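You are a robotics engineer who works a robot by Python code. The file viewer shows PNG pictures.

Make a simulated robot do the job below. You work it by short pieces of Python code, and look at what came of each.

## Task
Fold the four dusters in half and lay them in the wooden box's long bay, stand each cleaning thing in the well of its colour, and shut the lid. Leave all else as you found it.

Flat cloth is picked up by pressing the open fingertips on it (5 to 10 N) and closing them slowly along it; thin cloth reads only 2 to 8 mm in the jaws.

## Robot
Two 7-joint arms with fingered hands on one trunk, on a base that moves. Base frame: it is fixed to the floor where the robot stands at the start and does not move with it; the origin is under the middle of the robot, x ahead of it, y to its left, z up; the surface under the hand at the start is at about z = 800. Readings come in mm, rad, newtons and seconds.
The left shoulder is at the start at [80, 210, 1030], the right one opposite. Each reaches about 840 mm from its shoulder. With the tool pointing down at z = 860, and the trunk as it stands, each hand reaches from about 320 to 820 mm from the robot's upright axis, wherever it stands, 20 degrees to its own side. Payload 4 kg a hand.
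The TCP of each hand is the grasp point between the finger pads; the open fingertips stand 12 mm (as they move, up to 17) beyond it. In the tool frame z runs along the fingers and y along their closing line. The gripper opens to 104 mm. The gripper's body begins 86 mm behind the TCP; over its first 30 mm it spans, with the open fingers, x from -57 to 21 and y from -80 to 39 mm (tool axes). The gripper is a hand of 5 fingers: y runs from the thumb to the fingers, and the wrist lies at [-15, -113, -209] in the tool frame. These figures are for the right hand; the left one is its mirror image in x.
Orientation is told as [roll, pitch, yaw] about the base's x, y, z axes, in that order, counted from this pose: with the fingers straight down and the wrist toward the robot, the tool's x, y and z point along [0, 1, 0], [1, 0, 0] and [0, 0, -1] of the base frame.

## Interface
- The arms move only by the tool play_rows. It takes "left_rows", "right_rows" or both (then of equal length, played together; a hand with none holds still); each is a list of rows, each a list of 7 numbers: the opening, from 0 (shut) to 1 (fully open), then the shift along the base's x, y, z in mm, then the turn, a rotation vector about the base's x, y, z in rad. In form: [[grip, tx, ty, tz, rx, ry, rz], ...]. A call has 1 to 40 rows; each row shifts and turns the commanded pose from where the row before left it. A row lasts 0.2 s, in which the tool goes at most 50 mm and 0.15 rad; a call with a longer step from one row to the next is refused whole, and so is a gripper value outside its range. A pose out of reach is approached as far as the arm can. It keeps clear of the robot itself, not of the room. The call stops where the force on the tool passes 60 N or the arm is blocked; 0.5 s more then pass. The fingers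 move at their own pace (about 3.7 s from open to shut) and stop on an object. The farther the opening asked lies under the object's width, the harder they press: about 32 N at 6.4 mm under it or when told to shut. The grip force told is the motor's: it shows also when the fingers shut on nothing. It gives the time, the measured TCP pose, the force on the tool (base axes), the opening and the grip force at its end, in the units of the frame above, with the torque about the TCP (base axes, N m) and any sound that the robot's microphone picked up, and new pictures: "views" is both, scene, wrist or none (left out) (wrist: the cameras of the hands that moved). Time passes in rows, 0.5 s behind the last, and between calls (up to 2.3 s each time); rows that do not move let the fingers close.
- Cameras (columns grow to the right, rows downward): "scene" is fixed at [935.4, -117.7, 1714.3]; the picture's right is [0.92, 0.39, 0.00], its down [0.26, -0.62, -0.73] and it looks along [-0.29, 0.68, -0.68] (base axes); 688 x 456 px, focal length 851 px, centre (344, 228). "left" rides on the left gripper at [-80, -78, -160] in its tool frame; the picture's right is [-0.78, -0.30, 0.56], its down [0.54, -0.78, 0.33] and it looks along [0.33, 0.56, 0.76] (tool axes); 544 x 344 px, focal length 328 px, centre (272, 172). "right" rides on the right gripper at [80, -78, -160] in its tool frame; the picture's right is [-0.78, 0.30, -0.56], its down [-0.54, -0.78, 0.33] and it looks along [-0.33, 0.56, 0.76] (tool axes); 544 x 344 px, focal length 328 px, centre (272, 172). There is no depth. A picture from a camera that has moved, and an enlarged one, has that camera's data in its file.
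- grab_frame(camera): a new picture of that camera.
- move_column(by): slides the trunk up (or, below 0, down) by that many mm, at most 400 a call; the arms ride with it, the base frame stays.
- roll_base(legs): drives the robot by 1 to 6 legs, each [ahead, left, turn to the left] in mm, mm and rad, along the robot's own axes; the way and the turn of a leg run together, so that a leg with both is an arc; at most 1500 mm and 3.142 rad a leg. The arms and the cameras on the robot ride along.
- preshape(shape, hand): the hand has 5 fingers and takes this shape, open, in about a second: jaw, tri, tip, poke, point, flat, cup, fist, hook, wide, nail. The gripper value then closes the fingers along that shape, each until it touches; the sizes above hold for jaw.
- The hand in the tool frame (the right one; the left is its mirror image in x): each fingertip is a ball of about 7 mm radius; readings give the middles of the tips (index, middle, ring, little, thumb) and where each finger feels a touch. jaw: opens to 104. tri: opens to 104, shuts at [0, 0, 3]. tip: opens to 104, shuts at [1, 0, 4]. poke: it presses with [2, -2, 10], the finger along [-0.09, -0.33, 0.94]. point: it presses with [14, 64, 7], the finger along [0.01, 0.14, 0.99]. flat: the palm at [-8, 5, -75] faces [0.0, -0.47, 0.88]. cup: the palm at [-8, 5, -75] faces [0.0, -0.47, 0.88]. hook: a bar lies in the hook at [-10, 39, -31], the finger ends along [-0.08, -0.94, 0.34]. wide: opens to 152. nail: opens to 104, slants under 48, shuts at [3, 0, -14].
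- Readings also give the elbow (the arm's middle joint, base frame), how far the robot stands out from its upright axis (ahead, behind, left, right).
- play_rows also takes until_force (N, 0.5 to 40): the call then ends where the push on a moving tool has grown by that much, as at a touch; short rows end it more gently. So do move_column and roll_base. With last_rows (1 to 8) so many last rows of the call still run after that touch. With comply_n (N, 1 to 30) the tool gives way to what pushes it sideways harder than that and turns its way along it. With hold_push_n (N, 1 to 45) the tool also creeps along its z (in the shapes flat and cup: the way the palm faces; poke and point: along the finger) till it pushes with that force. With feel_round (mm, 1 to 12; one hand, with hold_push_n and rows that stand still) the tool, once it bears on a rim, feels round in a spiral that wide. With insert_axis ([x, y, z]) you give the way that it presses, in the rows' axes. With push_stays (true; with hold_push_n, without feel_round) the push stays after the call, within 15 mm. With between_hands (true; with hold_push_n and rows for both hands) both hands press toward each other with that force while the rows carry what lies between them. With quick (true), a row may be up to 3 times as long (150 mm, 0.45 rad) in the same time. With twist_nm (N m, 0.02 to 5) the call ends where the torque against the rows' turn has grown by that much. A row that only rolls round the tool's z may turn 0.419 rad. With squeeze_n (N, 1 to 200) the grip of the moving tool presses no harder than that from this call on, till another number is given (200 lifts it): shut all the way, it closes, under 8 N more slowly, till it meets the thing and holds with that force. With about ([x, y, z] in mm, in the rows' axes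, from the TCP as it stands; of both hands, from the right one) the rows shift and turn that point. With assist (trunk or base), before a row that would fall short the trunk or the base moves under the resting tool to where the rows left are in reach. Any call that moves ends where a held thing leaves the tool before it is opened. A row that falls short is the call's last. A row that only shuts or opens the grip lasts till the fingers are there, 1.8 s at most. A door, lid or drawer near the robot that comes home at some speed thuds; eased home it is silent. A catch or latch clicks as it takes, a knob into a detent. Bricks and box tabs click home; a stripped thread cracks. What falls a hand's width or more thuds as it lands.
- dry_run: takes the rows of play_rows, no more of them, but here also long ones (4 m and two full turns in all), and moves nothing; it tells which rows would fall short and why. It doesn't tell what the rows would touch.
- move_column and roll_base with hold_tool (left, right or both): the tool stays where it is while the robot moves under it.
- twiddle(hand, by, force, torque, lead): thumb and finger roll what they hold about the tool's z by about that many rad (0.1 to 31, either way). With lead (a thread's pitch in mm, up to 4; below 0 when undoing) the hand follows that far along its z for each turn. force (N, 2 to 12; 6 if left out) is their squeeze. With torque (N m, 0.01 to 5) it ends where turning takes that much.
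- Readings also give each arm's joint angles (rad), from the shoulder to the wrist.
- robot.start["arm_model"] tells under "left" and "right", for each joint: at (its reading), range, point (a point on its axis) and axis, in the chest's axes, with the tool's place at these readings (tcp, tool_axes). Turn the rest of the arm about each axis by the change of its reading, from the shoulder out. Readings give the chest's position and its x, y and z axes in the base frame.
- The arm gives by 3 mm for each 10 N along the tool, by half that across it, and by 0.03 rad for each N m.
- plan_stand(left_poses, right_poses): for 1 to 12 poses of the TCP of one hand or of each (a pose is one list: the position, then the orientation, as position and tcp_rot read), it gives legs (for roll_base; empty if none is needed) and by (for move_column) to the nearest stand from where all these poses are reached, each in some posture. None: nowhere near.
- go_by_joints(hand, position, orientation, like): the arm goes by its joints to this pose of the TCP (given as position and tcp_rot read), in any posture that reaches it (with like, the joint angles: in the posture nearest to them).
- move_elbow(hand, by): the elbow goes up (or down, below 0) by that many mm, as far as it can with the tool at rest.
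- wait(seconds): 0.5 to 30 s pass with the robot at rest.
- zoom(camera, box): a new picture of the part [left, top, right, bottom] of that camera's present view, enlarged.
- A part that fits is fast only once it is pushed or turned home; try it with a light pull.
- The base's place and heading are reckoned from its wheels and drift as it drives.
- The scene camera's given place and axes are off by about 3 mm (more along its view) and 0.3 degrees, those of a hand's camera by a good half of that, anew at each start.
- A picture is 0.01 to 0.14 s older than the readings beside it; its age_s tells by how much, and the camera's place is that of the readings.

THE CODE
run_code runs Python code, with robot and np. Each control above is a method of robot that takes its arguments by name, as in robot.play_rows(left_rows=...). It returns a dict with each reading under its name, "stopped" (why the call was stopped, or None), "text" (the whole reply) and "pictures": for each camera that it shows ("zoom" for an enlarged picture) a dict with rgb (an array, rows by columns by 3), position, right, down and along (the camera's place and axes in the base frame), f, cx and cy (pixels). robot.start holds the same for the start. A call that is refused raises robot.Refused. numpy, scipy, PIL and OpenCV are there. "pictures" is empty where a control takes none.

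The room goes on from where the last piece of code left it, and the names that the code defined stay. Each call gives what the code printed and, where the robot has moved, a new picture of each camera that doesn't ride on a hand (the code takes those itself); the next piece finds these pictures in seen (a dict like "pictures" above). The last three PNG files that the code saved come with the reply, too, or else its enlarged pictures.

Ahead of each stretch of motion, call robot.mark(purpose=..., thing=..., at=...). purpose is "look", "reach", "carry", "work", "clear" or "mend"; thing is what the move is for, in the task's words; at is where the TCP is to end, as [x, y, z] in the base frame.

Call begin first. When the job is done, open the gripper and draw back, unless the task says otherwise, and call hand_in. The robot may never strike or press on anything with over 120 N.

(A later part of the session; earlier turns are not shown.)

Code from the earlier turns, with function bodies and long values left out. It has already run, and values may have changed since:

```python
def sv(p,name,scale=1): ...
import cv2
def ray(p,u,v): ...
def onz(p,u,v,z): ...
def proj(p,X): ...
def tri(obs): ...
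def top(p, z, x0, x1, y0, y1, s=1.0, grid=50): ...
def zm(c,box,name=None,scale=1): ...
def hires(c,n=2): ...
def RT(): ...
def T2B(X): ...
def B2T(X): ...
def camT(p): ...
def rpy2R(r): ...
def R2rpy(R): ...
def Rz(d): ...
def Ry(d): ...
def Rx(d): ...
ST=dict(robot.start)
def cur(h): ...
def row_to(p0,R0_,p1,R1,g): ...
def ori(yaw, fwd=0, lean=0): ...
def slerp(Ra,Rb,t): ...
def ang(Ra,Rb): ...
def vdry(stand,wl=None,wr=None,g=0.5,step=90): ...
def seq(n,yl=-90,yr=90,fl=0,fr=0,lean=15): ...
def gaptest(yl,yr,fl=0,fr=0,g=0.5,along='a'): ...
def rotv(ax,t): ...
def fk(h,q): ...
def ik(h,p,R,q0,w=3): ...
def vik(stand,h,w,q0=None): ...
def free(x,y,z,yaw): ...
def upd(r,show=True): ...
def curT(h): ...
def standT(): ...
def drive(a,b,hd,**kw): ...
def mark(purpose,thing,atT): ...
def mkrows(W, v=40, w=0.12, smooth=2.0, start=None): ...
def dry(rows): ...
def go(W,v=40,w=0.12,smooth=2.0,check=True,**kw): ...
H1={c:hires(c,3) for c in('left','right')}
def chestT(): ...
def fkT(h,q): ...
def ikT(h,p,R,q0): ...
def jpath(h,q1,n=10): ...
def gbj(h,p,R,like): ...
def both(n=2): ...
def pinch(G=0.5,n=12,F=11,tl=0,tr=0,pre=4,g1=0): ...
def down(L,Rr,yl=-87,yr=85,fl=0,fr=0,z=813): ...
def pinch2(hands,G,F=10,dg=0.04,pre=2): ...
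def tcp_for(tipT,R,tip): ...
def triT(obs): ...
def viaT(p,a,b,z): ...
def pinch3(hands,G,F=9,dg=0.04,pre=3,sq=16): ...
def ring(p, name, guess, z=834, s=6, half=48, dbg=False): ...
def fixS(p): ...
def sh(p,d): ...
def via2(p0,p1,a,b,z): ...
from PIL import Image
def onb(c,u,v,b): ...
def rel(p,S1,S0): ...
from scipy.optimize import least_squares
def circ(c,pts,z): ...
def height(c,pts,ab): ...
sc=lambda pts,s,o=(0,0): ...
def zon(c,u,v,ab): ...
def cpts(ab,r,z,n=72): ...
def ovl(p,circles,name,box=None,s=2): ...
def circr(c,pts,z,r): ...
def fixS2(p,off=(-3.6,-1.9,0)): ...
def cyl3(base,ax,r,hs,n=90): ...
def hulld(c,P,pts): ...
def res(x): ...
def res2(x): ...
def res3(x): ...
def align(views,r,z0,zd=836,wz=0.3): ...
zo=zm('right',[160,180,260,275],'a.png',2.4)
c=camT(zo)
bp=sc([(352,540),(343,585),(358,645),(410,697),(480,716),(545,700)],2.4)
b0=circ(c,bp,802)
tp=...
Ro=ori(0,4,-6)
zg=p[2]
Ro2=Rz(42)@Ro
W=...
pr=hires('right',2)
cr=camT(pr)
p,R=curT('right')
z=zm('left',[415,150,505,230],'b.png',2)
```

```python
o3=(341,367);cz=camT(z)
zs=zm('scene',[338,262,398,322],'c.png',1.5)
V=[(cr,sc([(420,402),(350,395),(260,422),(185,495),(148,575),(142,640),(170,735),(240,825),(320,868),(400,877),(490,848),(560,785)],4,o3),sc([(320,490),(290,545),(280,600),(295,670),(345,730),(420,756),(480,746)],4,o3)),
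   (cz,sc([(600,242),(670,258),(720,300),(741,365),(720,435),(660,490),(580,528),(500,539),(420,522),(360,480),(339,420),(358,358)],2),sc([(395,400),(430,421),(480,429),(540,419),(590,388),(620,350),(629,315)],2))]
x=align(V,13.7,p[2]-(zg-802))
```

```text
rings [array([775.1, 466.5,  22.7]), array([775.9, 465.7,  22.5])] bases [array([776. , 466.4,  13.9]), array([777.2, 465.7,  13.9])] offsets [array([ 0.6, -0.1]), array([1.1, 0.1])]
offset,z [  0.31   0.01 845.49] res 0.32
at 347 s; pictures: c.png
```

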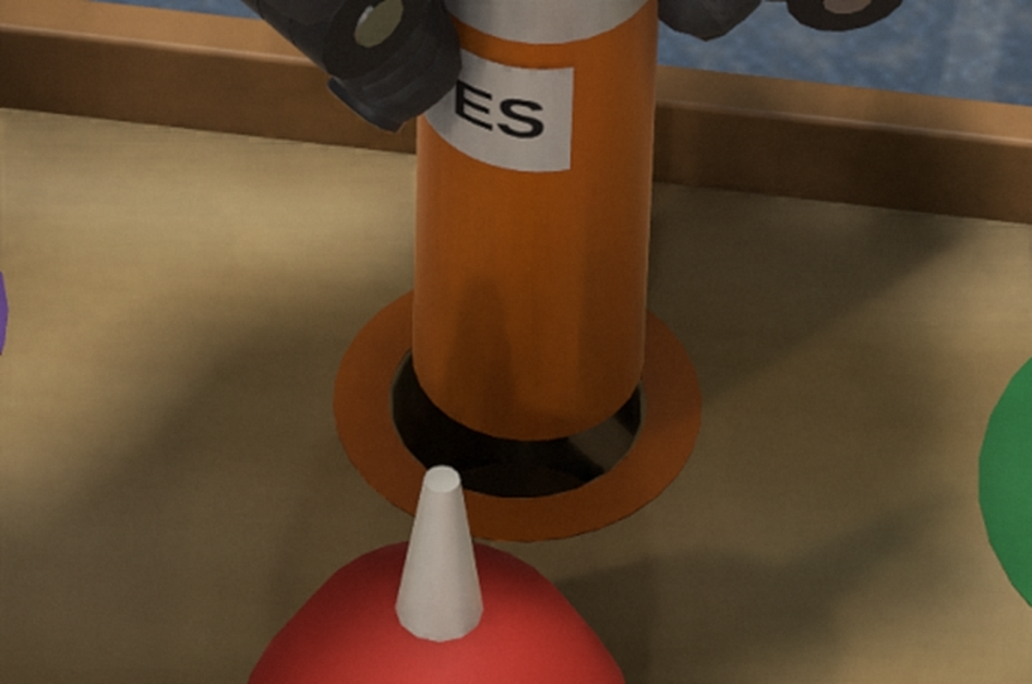

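```python
tgt=p[:2]-[0.7,0]
mark('carry','orange tube',(*tgt,875))
W={'right':[((*tgt,908),Ro2,0,2.5),((*tgt,875.5),Ro2,0,5)]}
go(W,smooth=1,until_force=6)
z=zm('left',[395,120,544,260],'b.png',1.6)
```

```text
t 349.5 stopped=None
 left T[ 649.9  570.8 1019.7] rpyT[ -0.3 -24.8   0. ] F[-1.1 -1.9  2. ] open 46.9 grip 0.2 elbT[238. 550. 960.] q[ 1.36  1.05 -0.9   1.85  1.35 -1.23 -0.19]
 right T[774.3 465.1 875.9] rpyT[ 6.1 -4.  41.6] F[-1.8  2.3 -0.5] open 21.6 grip 8.9 elbT[ 699.   54. 1028.] q[-0.21  1.29 -1.21  1.    0.68 -1.13  0.88]
  > right_touch: [[6.2, 11.5, 2.8], [-6.9, 14.1, 3.0], -, -, [-0.5, -12.8, 3.2]]
  > right joints allow a turn about the tool's z of: [1.047, -1.396]
at 350 s; pictures: scene, b.png
```

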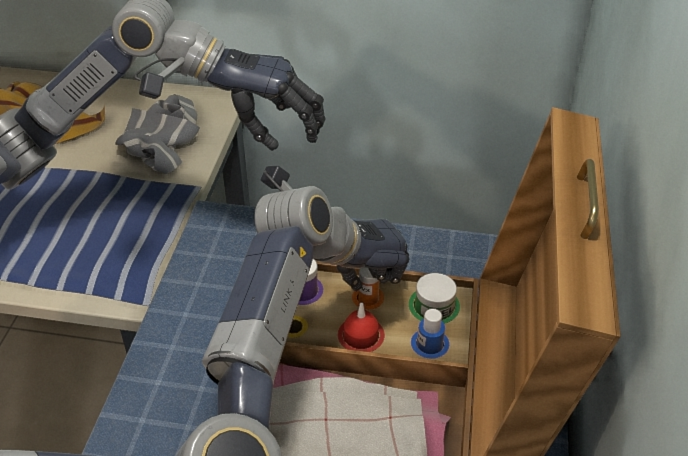

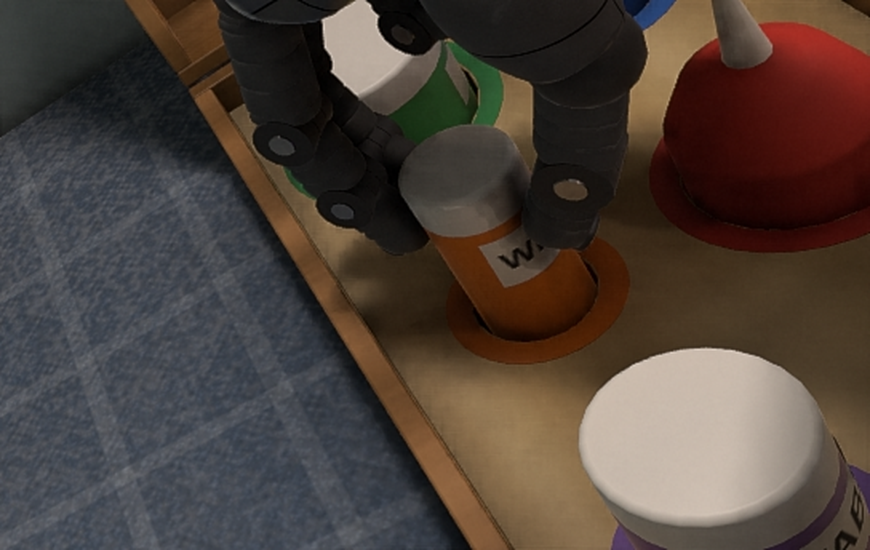

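```python
zh=zm('scene',[530,95,640,250],'a.png',1.8)
out=[]
for k in('left','right'):
    c=camT(H1[k]);u,v=proj(c,[1020,345,1165]);print(k,u,v,H1[k]['f'])
    u0,v0=int(max(0,u-260)),int(max(0,v-200));out.append(cv2.resize(np.ascontiguousarray(H1[k]['rgb'][v0:v0+400,u0:u0+520]),None,fx=1.5,fy=1.5));print(u0,v0,out[-1].shape)
Image.fromarray(out[0]).save('b.png');Image.fromarray(out[1]).save('c.png')
```

```text
left 676.24745188414 -175.31714085717385 984.5
416 0 (600, 780, 3)
right 339.0713228624382 -768.5765661723268 984.5
79 0 (600, 780, 3)
at 350 s; pictures: a.png, b.png, c.png
```

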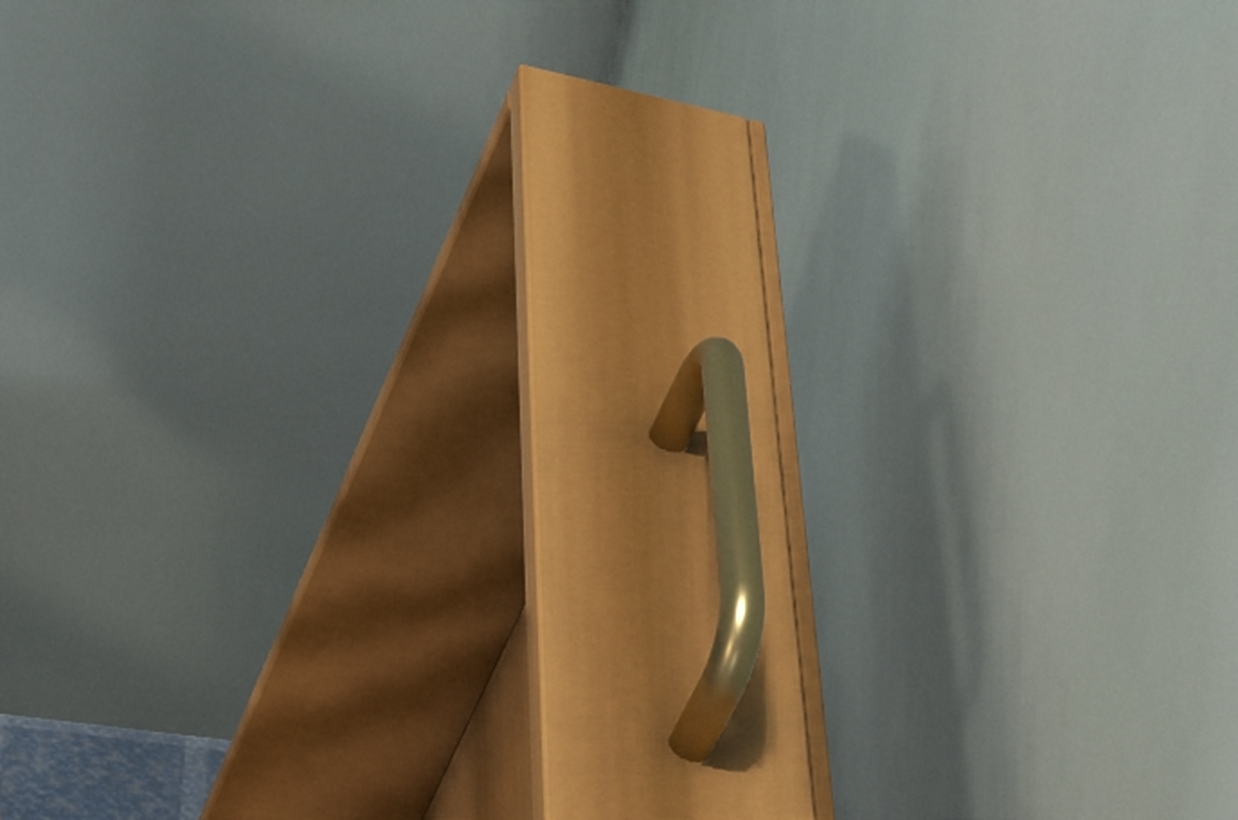

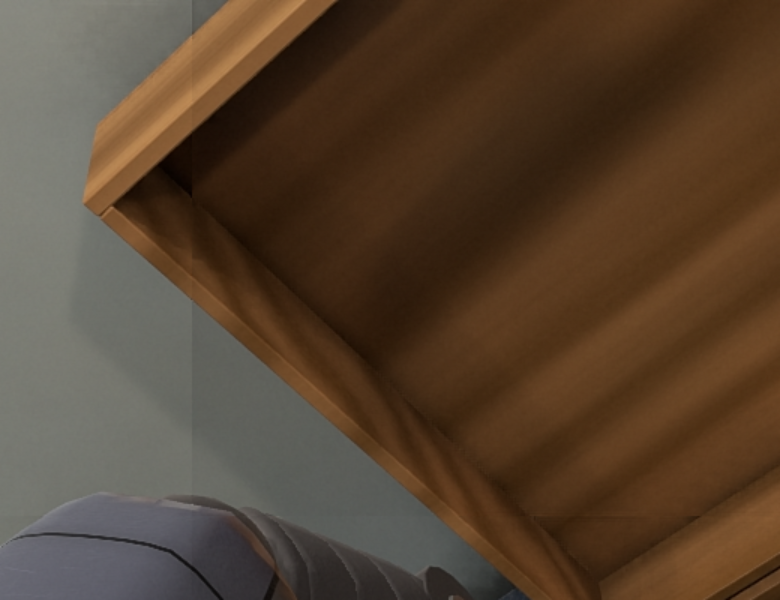

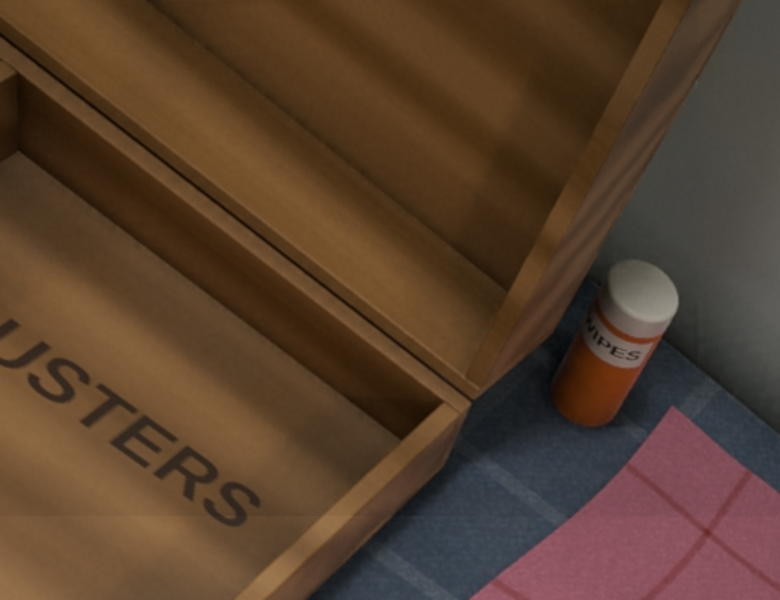

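```python
ps=hires('scene',2);cs=camT(fixS2(ps,(-3.8,-1.0,0)))
obs={'TLF':(1106,215),'TLB':(1197,236),'TRF':(1117,657),'TRB':(1239,673),'BL':(958,558),'FL':(542,511),'FR':(417,908)}
def model(x):
    a0,b0,yaw,L,Wd,D,th,gap=x;Q=Rz(yaw);t=np.radians(th)
    e=np.array([-np.cos(t),0,np.sin(t)]);n=np.array([np.sin(t),0,np.cos(t)]);O=np.array([a0,b0,850.]);y=np.array([0,1.,0])*Wd/2
    h=np.array([gap,0,gap])
    P={'TLF':h+L*e+y,'TLB':h+L*e+y+D*n,'TRF':h+L*e-y,'TRB':h+L*e-y+D*n,'BL':y,'FL':y-[L,0,0],'FR':-y-[L,0,0]}
    return {k:O+Q@v for k,v in P.items()},O,Q@e,Q@n,Q
def f(x):
    P=model(x)[0];return np.r_[np.concatenate([proj(cs,P[k])-obs[k] for k in obs]),(x[7]-1)*1]
s_=least_squares(f,[928,349,0.6,302,328,70,100,1]);print(s_.x.round(1),s_.fun.round(1))
P,O,e,n,Q=model(s_.x);print({k:v.round(1) for k,v in P.items()})
ch=camT(fixS2(zh,(-3.8,-1.0,0)))
def onpl(c,u,v,P0,nn):
    o_,d=ray(c,u,v);return o_+d*((P0-o_)@nn)/(d@nn)
f1=onpl(ch,672/1.8,436/1.8,P['TLF'],e);f2=onpl(ch,692/1.8,745/1.8,P['TLF'],e)
loc=lambda X:np.array([(X-O)@e,(X-O)@n,(X-O)@Q[:,1]]).round(1)
print('feet',f1.round(1),f2.round(1),loc(f1),loc(f2))
for u,v in [(725,385),(733,490),(740,590),(712,490),(754,490)]:
    X=onpl(ch,u/1.8,v/1.8,(f1+f2)/2,n);print((u,v),X.round(1),loc(X))
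print('bar dia',42/1.8*np.linalg.norm(X-ch['position'])/ch['f'])
```

```text
[927.9 348.7   1.1 297.  329.3  53.6  99.4   2.4] [-0.8  0.3 -0.9  0.4  1.3 -6.5 -0.7  5.5  1.1  0.4  0.3 -0.8 -0.4  1.
  1.4]
{'TLF': array([ 975.9,  514.3, 1145.4]), 'TLB': array([1028.7,  515.3, 1136.7]), 'TRF': array([ 982.1,  185.1, 1145.4]), 'TRB': array([1034.9,  186.1, 1136.7]), 'BL': array([924.8, 513.3, 850. ]), 'FL': array([627.9, 507.8, 850. ]), 'FR': array([634.1, 178.6, 850. ])}
feet [1006.3  398.8 1140.8] [1007.9  309.1 1140.8] [299.8  30.6  48.6] [299.8  30.6 -41.1]
(725, 385) [1010.9  383.  1167.1] [326.6  30.6  32.7]
(733, 490) [1011.5  351.9 1167. ] [326.4  30.6   1.6]
(740, 590) [1011.9  324.  1166.6] [326.   30.6 -26.3]
(712, 490) [1009.7  362.6 1157.7] [317.   30.6  12.3]
(754, 490) [1013.2  341.5 1176. ] [335.5  30.6  -8.8]
bar dia 8.05268473924111
at 350 s; pictures: 1194_zoom.png, 1195_zoom.png, 1196_zoom.png
```

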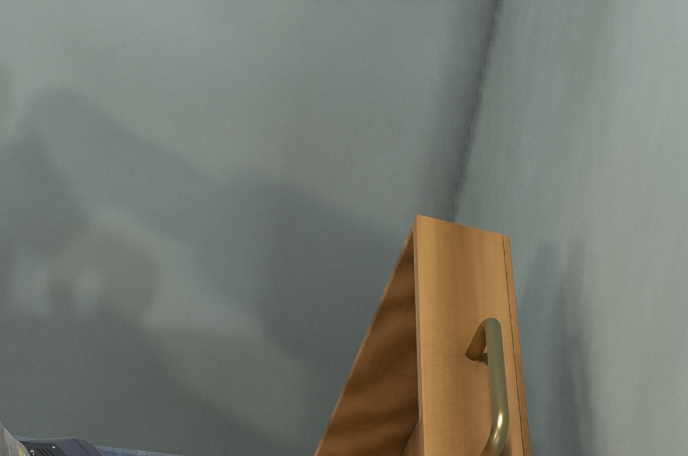

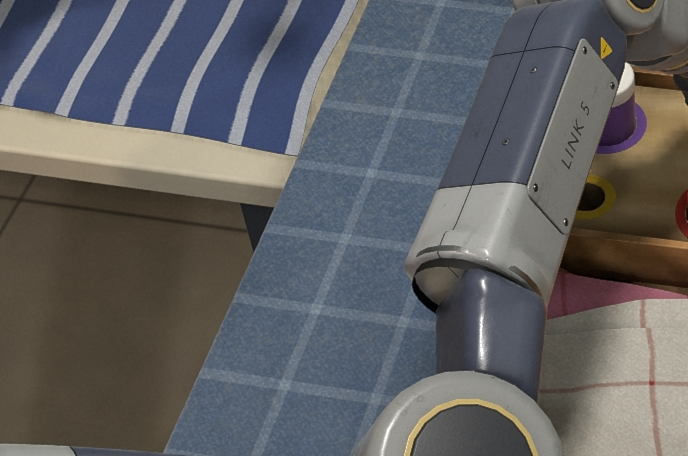

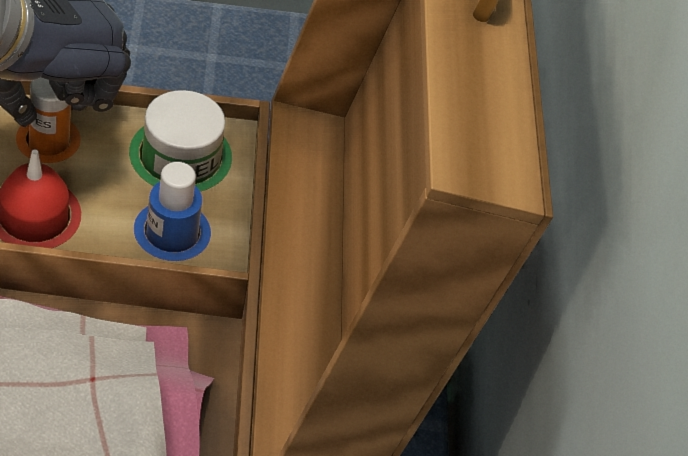

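```python
obs.update(TRF=(1119,645),TRB=(1241,674),TLF=(1105,215),TLB=(1198,236))
s_=least_squares(f,s_.x);print(s_.x.round(1),s_.fun.round(1))
P,O,e,n,Q=model(s_.x);LID=s_.x.copy();print({k:v.round(1) for k,v in P.items()})
f1=onpl(ch,672/1.8,436/1.8,P['TLF'],e);f2=onpl(ch,692/1.8,745/1.8,P['TLF'],e)
print('feet',f1.round(1),f2.round(1),loc(f1),loc(f2))
for u,v in [(725,385),(733,490),(740,590)]:
    X=onpl(ch,u/1.8,v/1.8,(f1+f2)/2,n);print((u,v),X.round(1),loc(X))
print(robot.start['arm_model']['left'].keys() if isinstance(robot.start['arm_model']['left'],dict) else '')
am=robot.start['arm_model']['left']
print(am)
```

```text
[928.1 349.8   1.2 297.6 327.   54.7  99.4   2.3] [-0.4 -0.5 -0.6 -0.   0.2  0.9  0.4  0.2  0.8  0.5 -1.  -0.2  0.3 -1.2
  1.3]
{'TLF': array([ 975.5,  514.3, 1145.9]), 'TLB': array([1029.4,  515.5, 1137. ]), 'TRF': array([ 982.4,  187.4, 1145.9]), 'TRB': array([1036.3,  188.6, 1137. ]), 'BL': array([924.6, 513.2, 850. ]), 'FL': array([627.1, 506.9, 850. ]), 'FR': array([634., 180., 850.])}
feet [1006.2  398.3 1141.2] [1007.8  308.6 1141.2] [300.2  30.5  46.8] [300.2  30.3 -42.9]
(725, 385) [1010.8  382.2 1167.8] [327.1  30.4  30.7]
(733, 490) [1011.4  351.3 1167.4] [326.8  30.4  -0.2]
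(740, 590) [1011.9  323.6 1166.9] [326.2  30.4 -27.9]
dict_keys(['at', 'range', 'point', 'axis', 'slides', 'tcp', 'tool_axes'])
{'at': [1.44513, 1.80502, -0.66532, 1.36781, 1.63101, -1.84673, 0.06021], 'range': [[-1.8675, 1.8675], [-1.15192, 2.16421], [-2.56563, 2.56563], [0.03491, 2.56563], [-2.86234, 2.86234], [-2.00713, 2.00713], [-3.00197, 3.00197]], 'point': [[77.9, 207.5, 70.7], [78.0, 207.7, 0.7], [89.0, 294.5, 21.8], [102.7, 502.2, 55.7], [160.3, 476.5, 130.8], [282.8, 464.2, 293.4], [325.1, 464.3, 237.6]], 'axis': [[-0.0019, -0.0022, 1.0], [0.9921, -0.1253, 0.0016], [-0.1214, -0.9645, -0.2344], [0.7996, 0.0449, -0.5989], [-0.6005, 0.0604, -0.7973], [-0.0485, -0.9981, -0.039], [-0.6043, -0.0018, 0.7968]], 'slides': [False, False, False, False, False, False, False], 'tcp': [397.0, 449.7, 84.5], 'tool_axes': [[0.0005, 1.0, 0.0026], [1.0, -0.0005, 0.0031], [0.0031, 0.0026, -1.0]]}
at 350 s; pictures: none, as the robot has not moved
```

```python
def bar(th,O=O,Q=Q,re=326.8,rn=30.4):
    t=np.radians(th);return O+Q@(re*np.array([-np.cos(t),0,np.sin(t)])+rn*np.array([np.sin(t),0,np.cos(t)])+[0,1.5,0])
def lidpose(th,f0=30,f1=48,yaw=1.2):
    fw=f1+(f0-f1)*th/99.4;R_=Rz(yaw)@ori(0,fw,0);return bar(th)+R_[:,2]*1.0,R_
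ths=[99.4,85,70,55,40,25,12,0]
wl=[lidpose(t) for t in ths]
vik((*standT(),90),'left',wl,ST['left_joint angles'])
print(vdry((*standT(),0),[((900,400,1230),wl[0][1])]+wl,None,0.2))
```

```text
left [1012.  353. 1167.] q [-0.11  1.55 -0.38  0.74  0.4  -1.06  0.07] err 0.0 elb [ 582.  386. 1095.] wr [ 809.  364. 1291.] ext 546
  left [ 930.  351. 1177.] q [ 0.13  1.44 -0.61  1.24  0.55 -1.23  0.31] err 0.0 elb [ 547.  456. 1066.] wr [ 722.  362. 1292.] ext 465
  left [ 845.  350. 1167.] q [ 0.45  1.45 -0.85  1.66  0.71 -1.26  0.59] err 0.0 elb [ 484.  530. 1072.] wr [ 632.  360. 1272.] ext 374
  left [ 766.  348. 1134.] q [ 0.71  1.41 -0.98  2.03  0.72 -1.25  0.79] err 0.0 elb [ 416.  571. 1063.] wr [ 548.  358. 1229.] ext 281
  left [ 698.  346. 1083.] q [ 0.95  1.22 -1.13  2.35  0.57 -1.21  0.86] err 0.0 elb [ 344.  578. 1011.] wr [ 475.  357. 1167.] ext 195
  left [ 645.  345. 1015.] q [ 0.71  0.09 -0.7   2.54  0.4  -1.22 -0.14] err 0.1 elb [288. 319. 820.] wr [ 419.  356. 1089.] ext 139
  left [616. 345. 947.] q [ 0.21 -0.48 -0.05  2.5   0.78 -0.77 -0.71] err 0.1 elb [163. 218. 863.] wr [ 386.  355. 1011.] ext 152
  left [602. 344. 880.] q [ 0.18 -0.69  0.02  2.31  1.35 -0.57 -1.35] err 0.0 elb [119. 193. 902.] wr [370. 355. 935.] ext 207
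([5, 7, 8, 9, 10, 11, 12, 13, 14], 'left hand would fall short: row 11, 12, 13, 14 (row 11: the arm would meet the other arm; short by 78.0 mm and 0.035 rad; another posture of the arm reaches the last pose)')
at 350 s; pictures: scene
```

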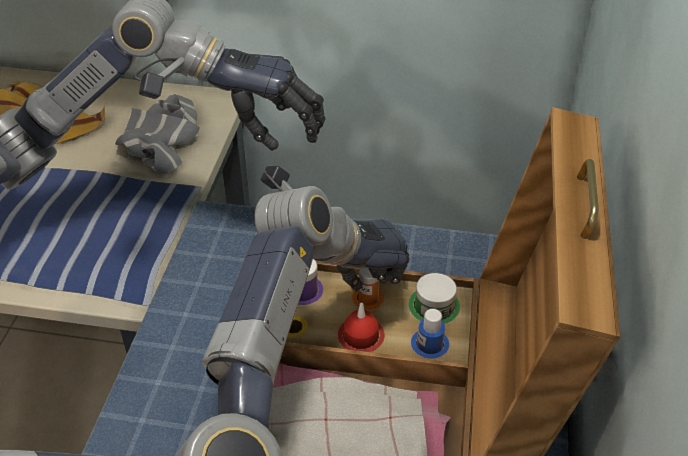

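```python
for S_ in [(305,-110,15),(310,-100,25),(300,-80,21.6),(320,-125,12)]:
    print(S_)
    wl=[lidpose(t,36,44) for t in ths]
    vik((*S_,90),'left',wl,[0.1,1.55,-0.6,0.74,0.4,-1.06,0.07])
```

```text
(305, -110, 15)
  left [1012.  353. 1167.] q [ 0.3   1.51 -0.21  0.68  0.7  -0.97 -0.38] err 0.0 elb [ 578.  276. 1082.] wr [ 797.  364. 1269.] ext 552
  left [ 930.  351. 1177.] q [ 0.58  1.39 -0.48  1.14  0.9  -1.09 -0.13] err 0.0 elb [ 516.  337. 1050.] wr [ 713.  362. 1276.] ext 484
  left [ 845.  350. 1167.] q [ 0.87  1.3  -0.63  1.5   1.04 -1.12  0.01] err 0.0 elb [ 439.  377. 1026.] wr [ 626.  360. 1260.] ext 411
  left [ 766.  348. 1134.] q [ 1.06  1.11 -0.6   1.79  1.1  -1.2  -0.01] err 0.0 elb [381. 369. 972.] wr [ 545.  358. 1223.] ext 343
  left [ 698.  346. 1083.] q [ 1.14  0.78 -0.44  2.01  1.12 -1.33 -0.21] err 0.0 elb [354. 312. 896.] wr [ 475.  357. 1167.] ext 288
  left [ 645.  345. 1015.] q [ 1.1   0.42 -0.18  2.11  1.18 -1.45 -0.54] err 0.0 elb [346. 217. 839.] wr [ 421.  356. 1094.] ext 261
  left [615. 345. 947.] q [ 0.94  0.15  0.13  2.09  1.26 -1.49 -0.87] err 0.0 elb [340. 137. 821.] wr [ 389.  355. 1022.] ext 268
  left [602. 344. 880.] q [ 0.51 -0.02  0.6   1.97  1.35 -1.42 -1.15] err 0.0 elb [319.  90. 821.] wr [375. 355. 951.] ext 298
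(310, -100, 25)
  left [1012.  353. 1167.] q [ 0.04  1.61 -0.12  0.44  0.64 -0.86 -0.46] err 0.1 elb [ 560.  263. 1113.] wr [ 797.  364. 1269.] ext 577
  left [ 930.  351. 1177.] q [ 0.27  1.41 -0.38  1.01  0.79 -1.06 -0.19] err 0.0 elb [ 513.  319. 1055.] wr [ 713.  362. 1276.] ext 507
  left [ 845.  350. 1167.] q [ 0.61  1.33 -0.65  1.41  0.99 -1.07  0.02] err 0.0 elb [ 428.  379. 1035.] wr [ 626.  360. 1260.] ext 431
  left [ 766.  348. 1134.] q [ 0.88  1.2  -0.74  1.73  1.08 -1.07  0.08] err 0.0 elb [350. 393. 998.] wr [ 545.  358. 1223.] ext 359
  left [ 698.  346. 1083.] q [ 1.02  0.88 -0.67  1.97  1.09 -1.16 -0.09] err 0.0 elb [306. 346. 918.] wr [ 475.  357. 1167.] ext 299
  left [ 645.  345. 1015.] q [ 1.01  0.46 -0.44  2.09  1.11 -1.29 -0.45] err 0.0 elb [300. 242. 844.] wr [ 421.  356. 1094.] ext 265
  left [615. 345. 947.] q [ 0.86  0.15 -0.13  2.08  1.18 -1.35 -0.82] err 0.0 elb [299. 151. 821.] wr [ 389.  355. 1022.] ext 268
  left [602. 344. 880.] q [ 0.53 -0.03  0.26  1.98  1.29 -1.3  -1.12] err 0.0 elb [283. 100. 821.] wr [375. 355. 951.] ext 297
(300, -80, 21.6)
  left [1012.  353. 1167.] q [ 0.08  1.56 -0.15  0.56  0.6  -0.9  -0.37] err 0.0 elb [ 565.  280. 1097.] wr [ 797.  364. 1269.] ext 565
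  left [ 930.  351. 1177.] q [ 0.33  1.4  -0.43  1.08  0.77 -1.07 -0.11] err 0.0 elb [ 514.  341. 1051.] wr [ 713.  362. 1276.] ext 494
  left [ 845.  350. 1167.] q [ 0.67  1.33 -0.68  1.47  0.96 -1.08  0.1 ] err 0.0 elb [ 432.  400. 1035.] wr [ 626.  360. 1260.] ext 417
  left [ 766.  348. 1134.] q [ 0.92  1.19 -0.75  1.79  1.03 -1.09  0.15] err 0.0 elb [357. 412. 995.] wr [ 545.  358. 1223.] ext 343
  left [ 698.  346. 1083.] q [ 1.05  0.85 -0.65  2.04  1.03 -1.19 -0.04] err 0.0 elb [316. 360. 911.] wr [ 475.  357. 1167.] ext 281
  left [ 645.  345. 1015.] q [ 1.01  0.41 -0.39  2.17  1.06 -1.33 -0.43] err 0.0 elb [309. 247. 838.] wr [ 421.  356. 1094.] ext 246
  left [615. 345. 947.] q [ 0.8   0.09 -0.02  2.15  1.16 -1.35 -0.81] err 0.0 elb [300. 152. 820.] wr [ 389.  355. 1022.] ext 250
  left [602. 344. 880.] q [ 0.08 -0.13  0.7   2.04  1.33 -1.2  -1.1 ] err 0.0 elb [254. 110. 825.] wr [375. 355. 951.] ext 280
(320, -125, 12)
  left [1012.  353. 1167.] q [ 0.44  1.47 -0.28  0.8   0.78 -1.02 -0.35] err 0.0 elb [ 587.  282. 1071.] wr [ 797.  364. 1269.] ext 537
  left [ 930.  351. 1177.] q [ 0.72  1.38 -0.51  1.2   0.98 -1.11 -0.14] err 0.0 elb [ 520.  337. 1047.] wr [ 713.  362. 1276.] ext 472
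  left [ 845.  350. 1167.] q [ 0.98  1.27 -0.58  1.54  1.09 -1.17 -0.04] err 0.0 elb [ 450.  363. 1017.] wr [ 626.  360. 1260.] ext 403
  left [ 766.  348. 1134.] q [ 1.14  1.06 -0.5   1.81  1.14 -1.28 -0.09] err 0.0 elb [402. 346. 959.] wr [ 545.  358. 1223.] ext 339
  left [ 698.  346. 1083.] q [ 1.2   0.76 -0.33  2.    1.19 -1.42 -0.28] err 0.0 elb [379. 289. 890.] wr [ 475.  357. 1167.] ext 290
  left [ 645.  345. 1015.] q [ 1.18  0.43 -0.08  2.08  1.26 -1.55 -0.59] err 0.0 elb [373. 203. 840.] wr [ 421.  356. 1094.] ext 268
  left [615. 345. 947.] q [ 1.05  0.19  0.2   2.05  1.32 -1.59 -0.9 ] err 0.0 elb [370. 132. 822.] wr [ 389.  355. 1022.] ext 278
  left [602. 344. 880.] q [ 0.77  0.03  0.53  1.93  1.38 -1.55 -1.18] err 0.0 elb [358.  85. 820.] wr [375. 355. 951.] ext 309
at 350 s; pictures: none, as the robot has not moved
```

```python
Rpark=ori(35,10,0)
for S_ in [(305,-110,15),(310,-100,25),(300,-80,21.6),(315,-110,21.6),(290,-20,21.6)]:
    wl=[((760,380,1080),ori(0,30,0)),((900,360,1240),ori(0,36,0))]+[lidpose(t,36,44) for t in [99.4,90,80,70,60,50,40,30,20,10,0]]
    wr=[((770,20,980),Rpark)]*len(wl)
    print(S_,vdry((*S_,0),wl,wr,0.2,step=120))
r=robot.dry_run(left_rows=[[0.4,0,0,5,0,0,0]]);print(r['text'],r.keys())
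```

```text
(305, -110, 15) ([2, 4, 6, 7, 8, 9, 10, 11, 12, 13, 14, 15, 16], 'every row is in reach')
(310, -100, 25) ([3, 5, 7, 8, 9, 10, 11, 12, 13, 14, 15, 16, 17], 'every row is in reach')
(300, -80, 21.6) ([3, 5, 7, 8, 9, 10, 11, 12, 13, 14, 15, 16, 17], 'every row is in reach')
(315, -110, 21.6) ([3, 5, 7, 8, 9, 10, 11, 12, 13, 14, 15, 16, 17], 'every row is in reach')
(290, -20, 21.6) ([4, 6, 8, 9, 10, 11, 12, 13, 14, 15, 16, 17, 18], 'every row is in reach')
every row is in reach
left fingertips at the last pose, as now bent (base frame): [[540.0, 697.0, 1035.0], [535.0, 714.0, 1034.0], [475.0, 717.0, 1072.0], [469.0, 727.0, 1077.0], [483.0, 693.0, 1009.0]] dict_keys(['stopped', 'text', 'every row is in reach', 'left fingertips at the last pose, as now bent (base frame)', 'pictures'])
at 350 s; pictures: scene
```

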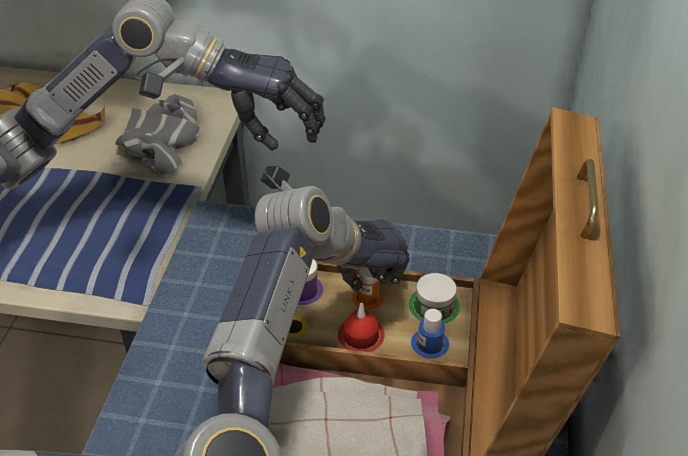

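```python
mark('clear','orange tube',(765,440,985))
p,R=curT('right')
W={'right':[(p+[0,0,.3],Ro2,0.38,0.05),(p+[0,0,18],Ro2,0.4,8),(p+[-1,-1,55],Ro2,0.42,18),((765,440,985),Ro2,0.42,25)]}
go(W,smooth=1.5)
mark('reach','lid handle',(1011,352,1167))
drive(308,-92,21.6)
pl,pr=both();ps=hires('scene',2);sv(ps,'c.png')
```

```text
t 353.7 stopped=None
 left T[ 650.   570.8 1019.6] rpyT[ -0.3 -24.8   0. ] F[-1.3 -2.1  2. ] open 46.9 grip 0.0 elbT[238. 550. 960.] q[ 1.36  1.05 -0.9   1.85  1.35 -1.23 -0.19]
 right T[765.  439.5 984.3] rpyT[ 5.7 -3.7 41.6] F[ 0.8  1.8 -0.4] open 43.6 grip 0.1 elbT[ 715.   47. 1075.] q[-0.16  1.45 -1.12  1.13  0.78 -1.37  0.85]
  > right joints allow a turn about the tool's z of: [1.222, -1.571]
t 355.8 stopped=None
 left T[ 663.4  400.  1019.5] rpyT[ -0.3 -24.8   0. ] F[-0.3  0.2 -1. ] open 46.9 grip 0.1 elbT[251. 379. 960.] q[ 1.36  1.05 -0.9   1.85  1.35 -1.23 -0.19]
 right T[778.2 269.  983.7] rpyT[ 5.7 -3.7 41.6] F[ 0.3  1.4 -0.7] open 43.6 grip 0.0 elbT[ 728. -124. 1075.] q[-0.16  1.45 -1.12  1.13  0.78 -1.37  0.85]
stand [309.  -95.8  21.5] chest [326.7, -20.2, 1119.0]
at 356 s; pictures: scene, a.png, b.png, c.png
```

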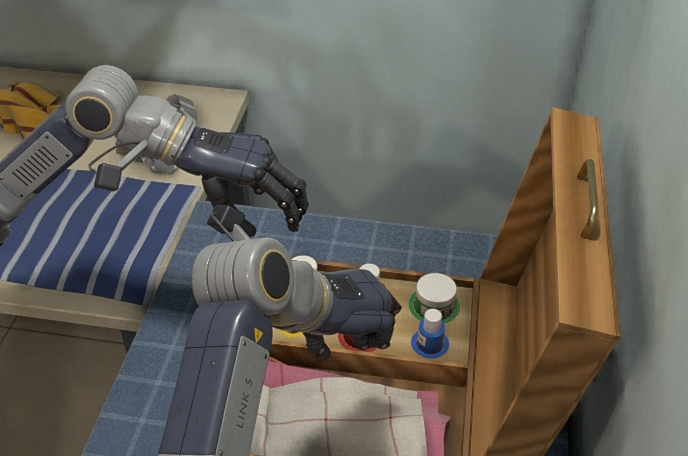

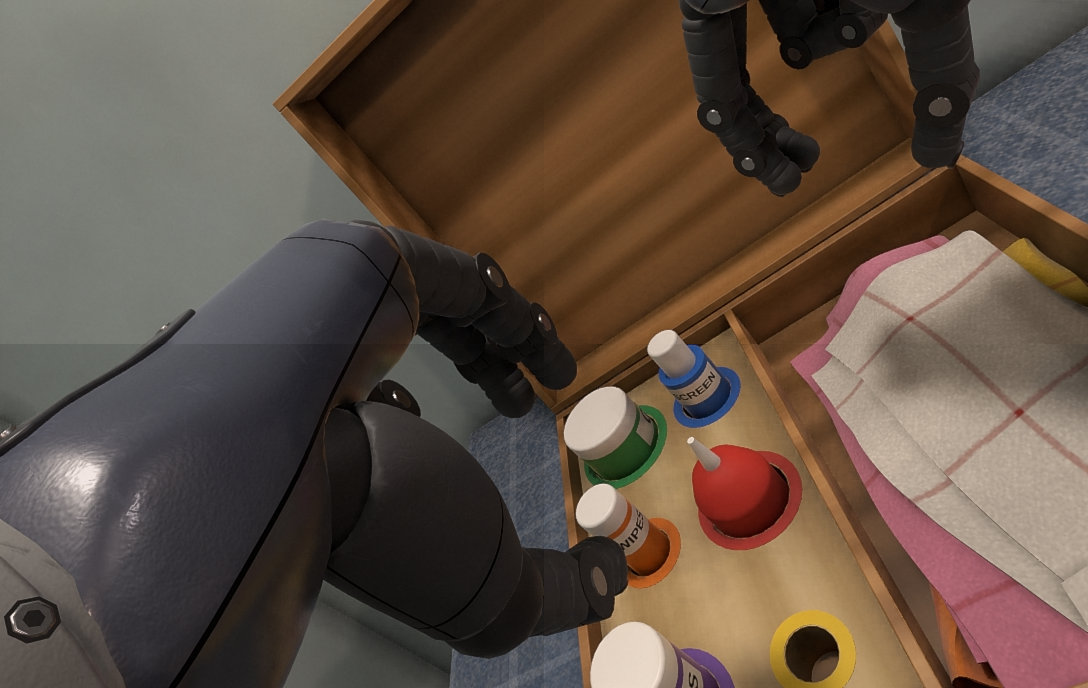

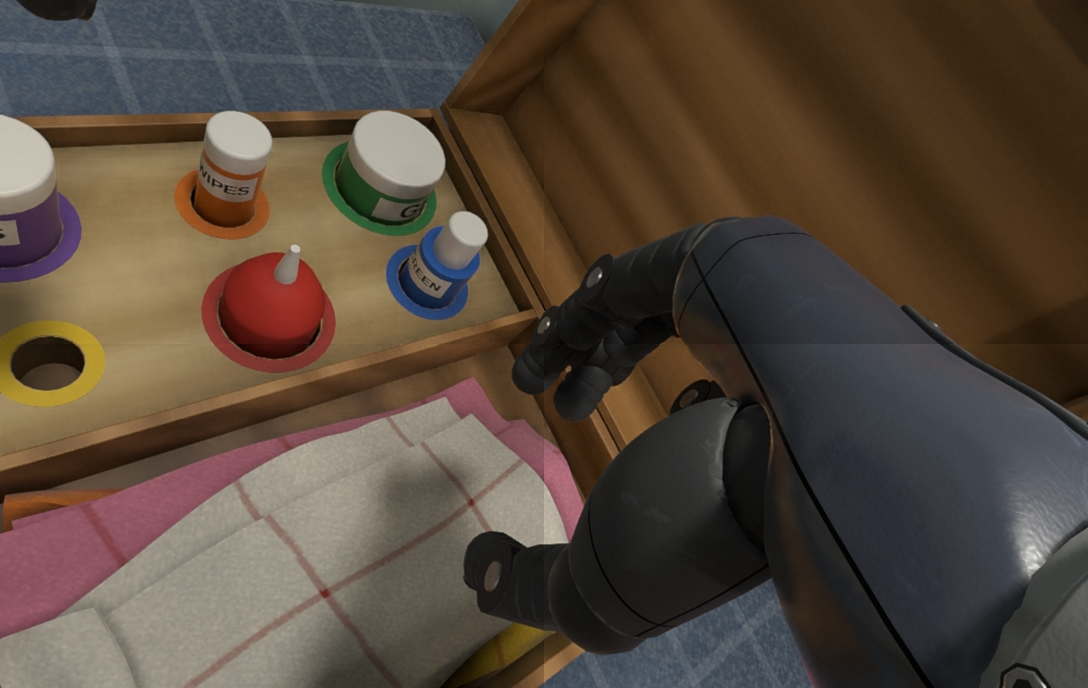

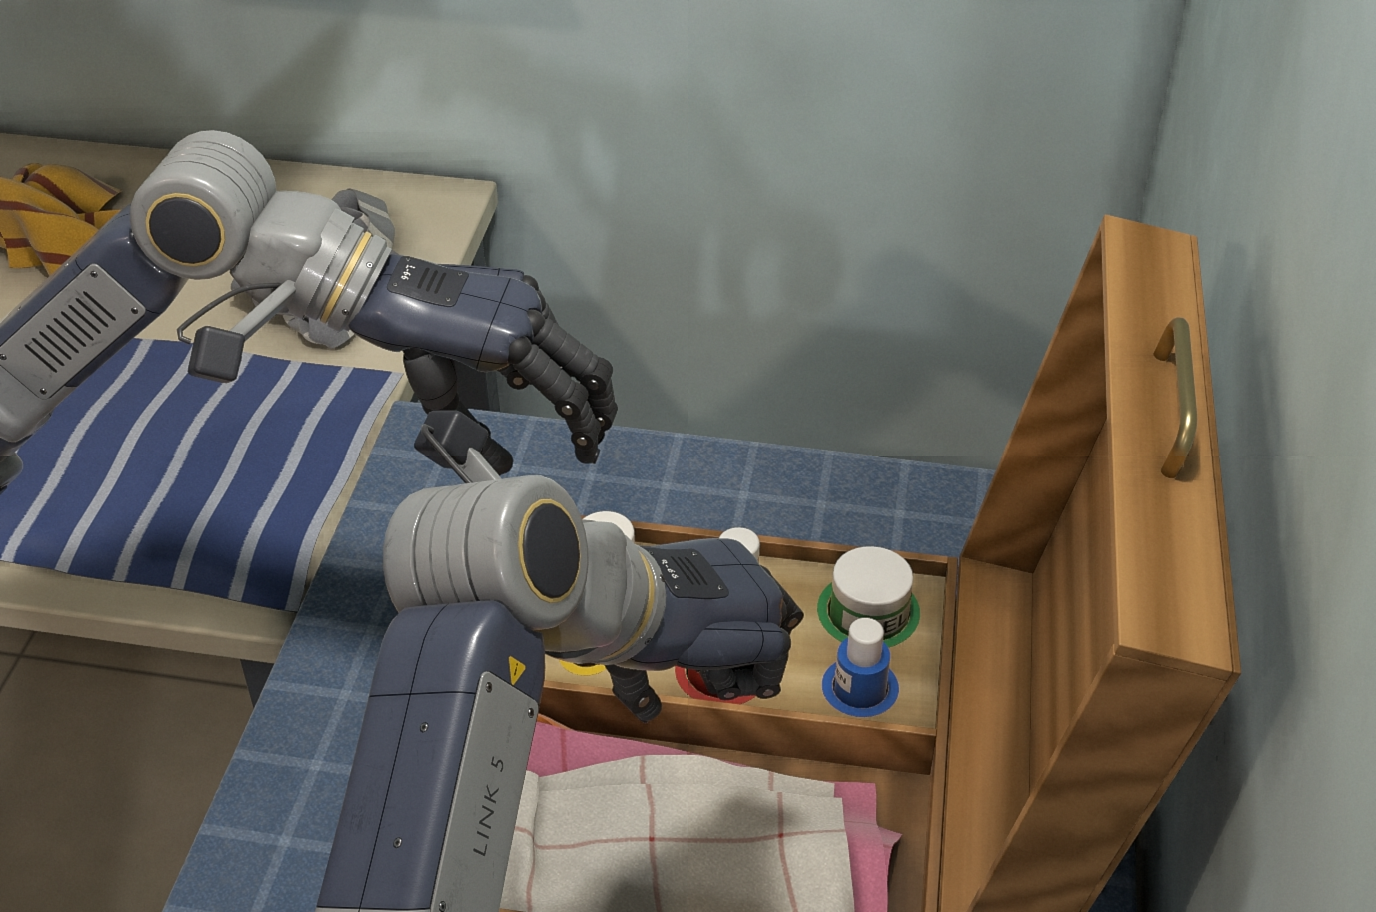

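```python
cl,cr=camT(pl),camT(pr)
print('red tip',triT([(pl,691,441),(pr,294,248)]))
print('blue top',triT([(pl,663,345),(pr,467,229)]))
print('orange top',triT([(pl,597,505),(pr,238,135)]))
print('green top',triT([(pl,597,418),(pr,399,148)]))
print('far crossing',triT([(pl,910,318),(pr,471,502)]),'mid crossing',triT([(pl,1019,412),(pr,325,594)]))
print('yellow ring',ring(cl,'yellow',(685,396),z=836),ring(cr,'yellow',(685,396),z=836))
print('red ring',ring(cl,'red',(777,398),z=836),ring(cr,'red',(777,398),z=836))
print('TLF model px',proj(cl,P['TLF']).round(1),'BL',proj(cl,P['BL']).round(1),proj(cr,P['BL']).round(1))
zz=zm('left',[120,25,180,75],'a.png',1.5);print(proj(camT(zz),P['TLF'])*1.5)
```

```text
red tip (array([773.9, 400.7, 898.1]), array([0.5, 0.5]))
blue top (array([866.4, 400.3, 893.2]), array([0.5, 0.5]))
orange top (array([773.1, 465.4, 892.3]), array([0.7, 0.7]))
green top (array([863.1, 467.3, 874.4]), array([1.1, 1.1]))
far crossing (array([829.2, 275. , 844.5]), array([0.1, 0.1])) mid crossing (array([751.9, 266.3, 833. ]), array([0.1, 0.1]))
yellow ring [685.2  398.3   19.09   0.81] [683.69 400.08  19.24   0.82]
red ring [777.05 399.87  30.93   0.58] [775.95 401.17  30.98   0.66]
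TLF model px [274.1  99.6] BL [559.1 413.2] [441.2 113.6]
[274.58703397 256.0930103 ]
at 356 s; pictures: a.png
```

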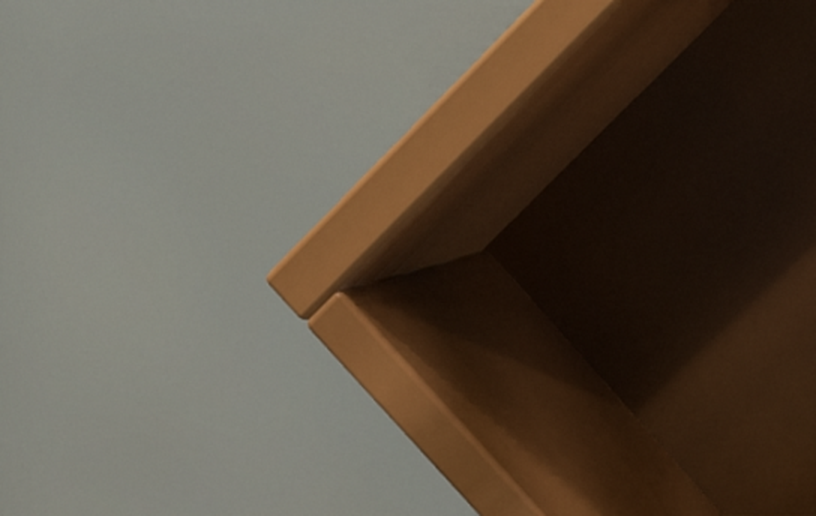

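```python
O2=O+np.array([-0.5,1.5,0])
pg,Rh=lidpose(99.4,36,44);pg=pg+[-0.5,1.5,0]
mark('reach','lid handle',pg)
pre=pg-40*Rh[:,2]
W={'left':[((690,400,1050),ori(0,28,0),0.3,35),((800,380,1160),ori(0,33,0),0.3,35),((920,360,1215),Rh,0.3,30),(pre,Rh,0.3,18)],
   'right':[((775,160,985),ori(40,5,-4),0.42),((765,40,975),Rpark,0.42),((760,20,970),Rpark,0.42),((760,20,970),Rpark,0.42)]}
go(W,smooth=2.5)
pl=hires('left',2);cl=camT(pl);print(ST['left_fingertips'])
im=np.ascontiguousarray(pl['rgb']).astype(np.uint8).copy()
B=bar(99.4,O2)
for t in np.arange(-30,31,10):
    u,v=proj(cl,B+Q[:,1]*t);cv2.circle(im,(int(u),int(v)),2,(0,255,0),-1)
for k in('TLF','TRF','TLB','TRB'):
    u,v=proj(cl,P[k]+[-.5,1.5,0]);cv2.circle(im,(int(u),int(v)),3,(255,0,0),-1)
Image.fromarray(im).save('a.png')
zh2=zm('scene',[520,110,640,250],'b.png',1.6)
ps=hires('scene',2);Image.fromarray(ps['rgb'][480:,380:1000]).resize((1240,864)).save('c.png')
```

```text
t 360.0 stopped=None
 left T[ 989.1  353.1 1199.2] rpyT[  0.1 -35.9   1. ] F[-2.1  1.1 -0.5] open 29.9 grip 0.1 elbT[ 519.  344. 1139.] q[ 0.37  1.68 -0.83  0.72  1.19 -0.85 -0.14]
 right T[760.4  19.2 970.6] rpyT[-5.8 -8.3 35.4] F[-1.6 -0.1 -0.5] open 43.6 grip 0.1 elbT[ 748. -309. 1035.] q[ 0.48  1.31 -1.22  2.08  0.7  -1.76  1.01]
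  > left joints allow a turn about the tool's z of: [0.524, -1.396]
  > right joints allow a turn about the tool's z of: [1.745, -3.665]
[[-9.1, 22.7, 4.0], [8.6, 22.0, 4.6], [24.9, -7.3, -55.4], [35.9, -7.8, -62.8], [0.6, -23.2, 2.4]]
at 360 s; pictures: scene, a.png, b.png, c.png
```

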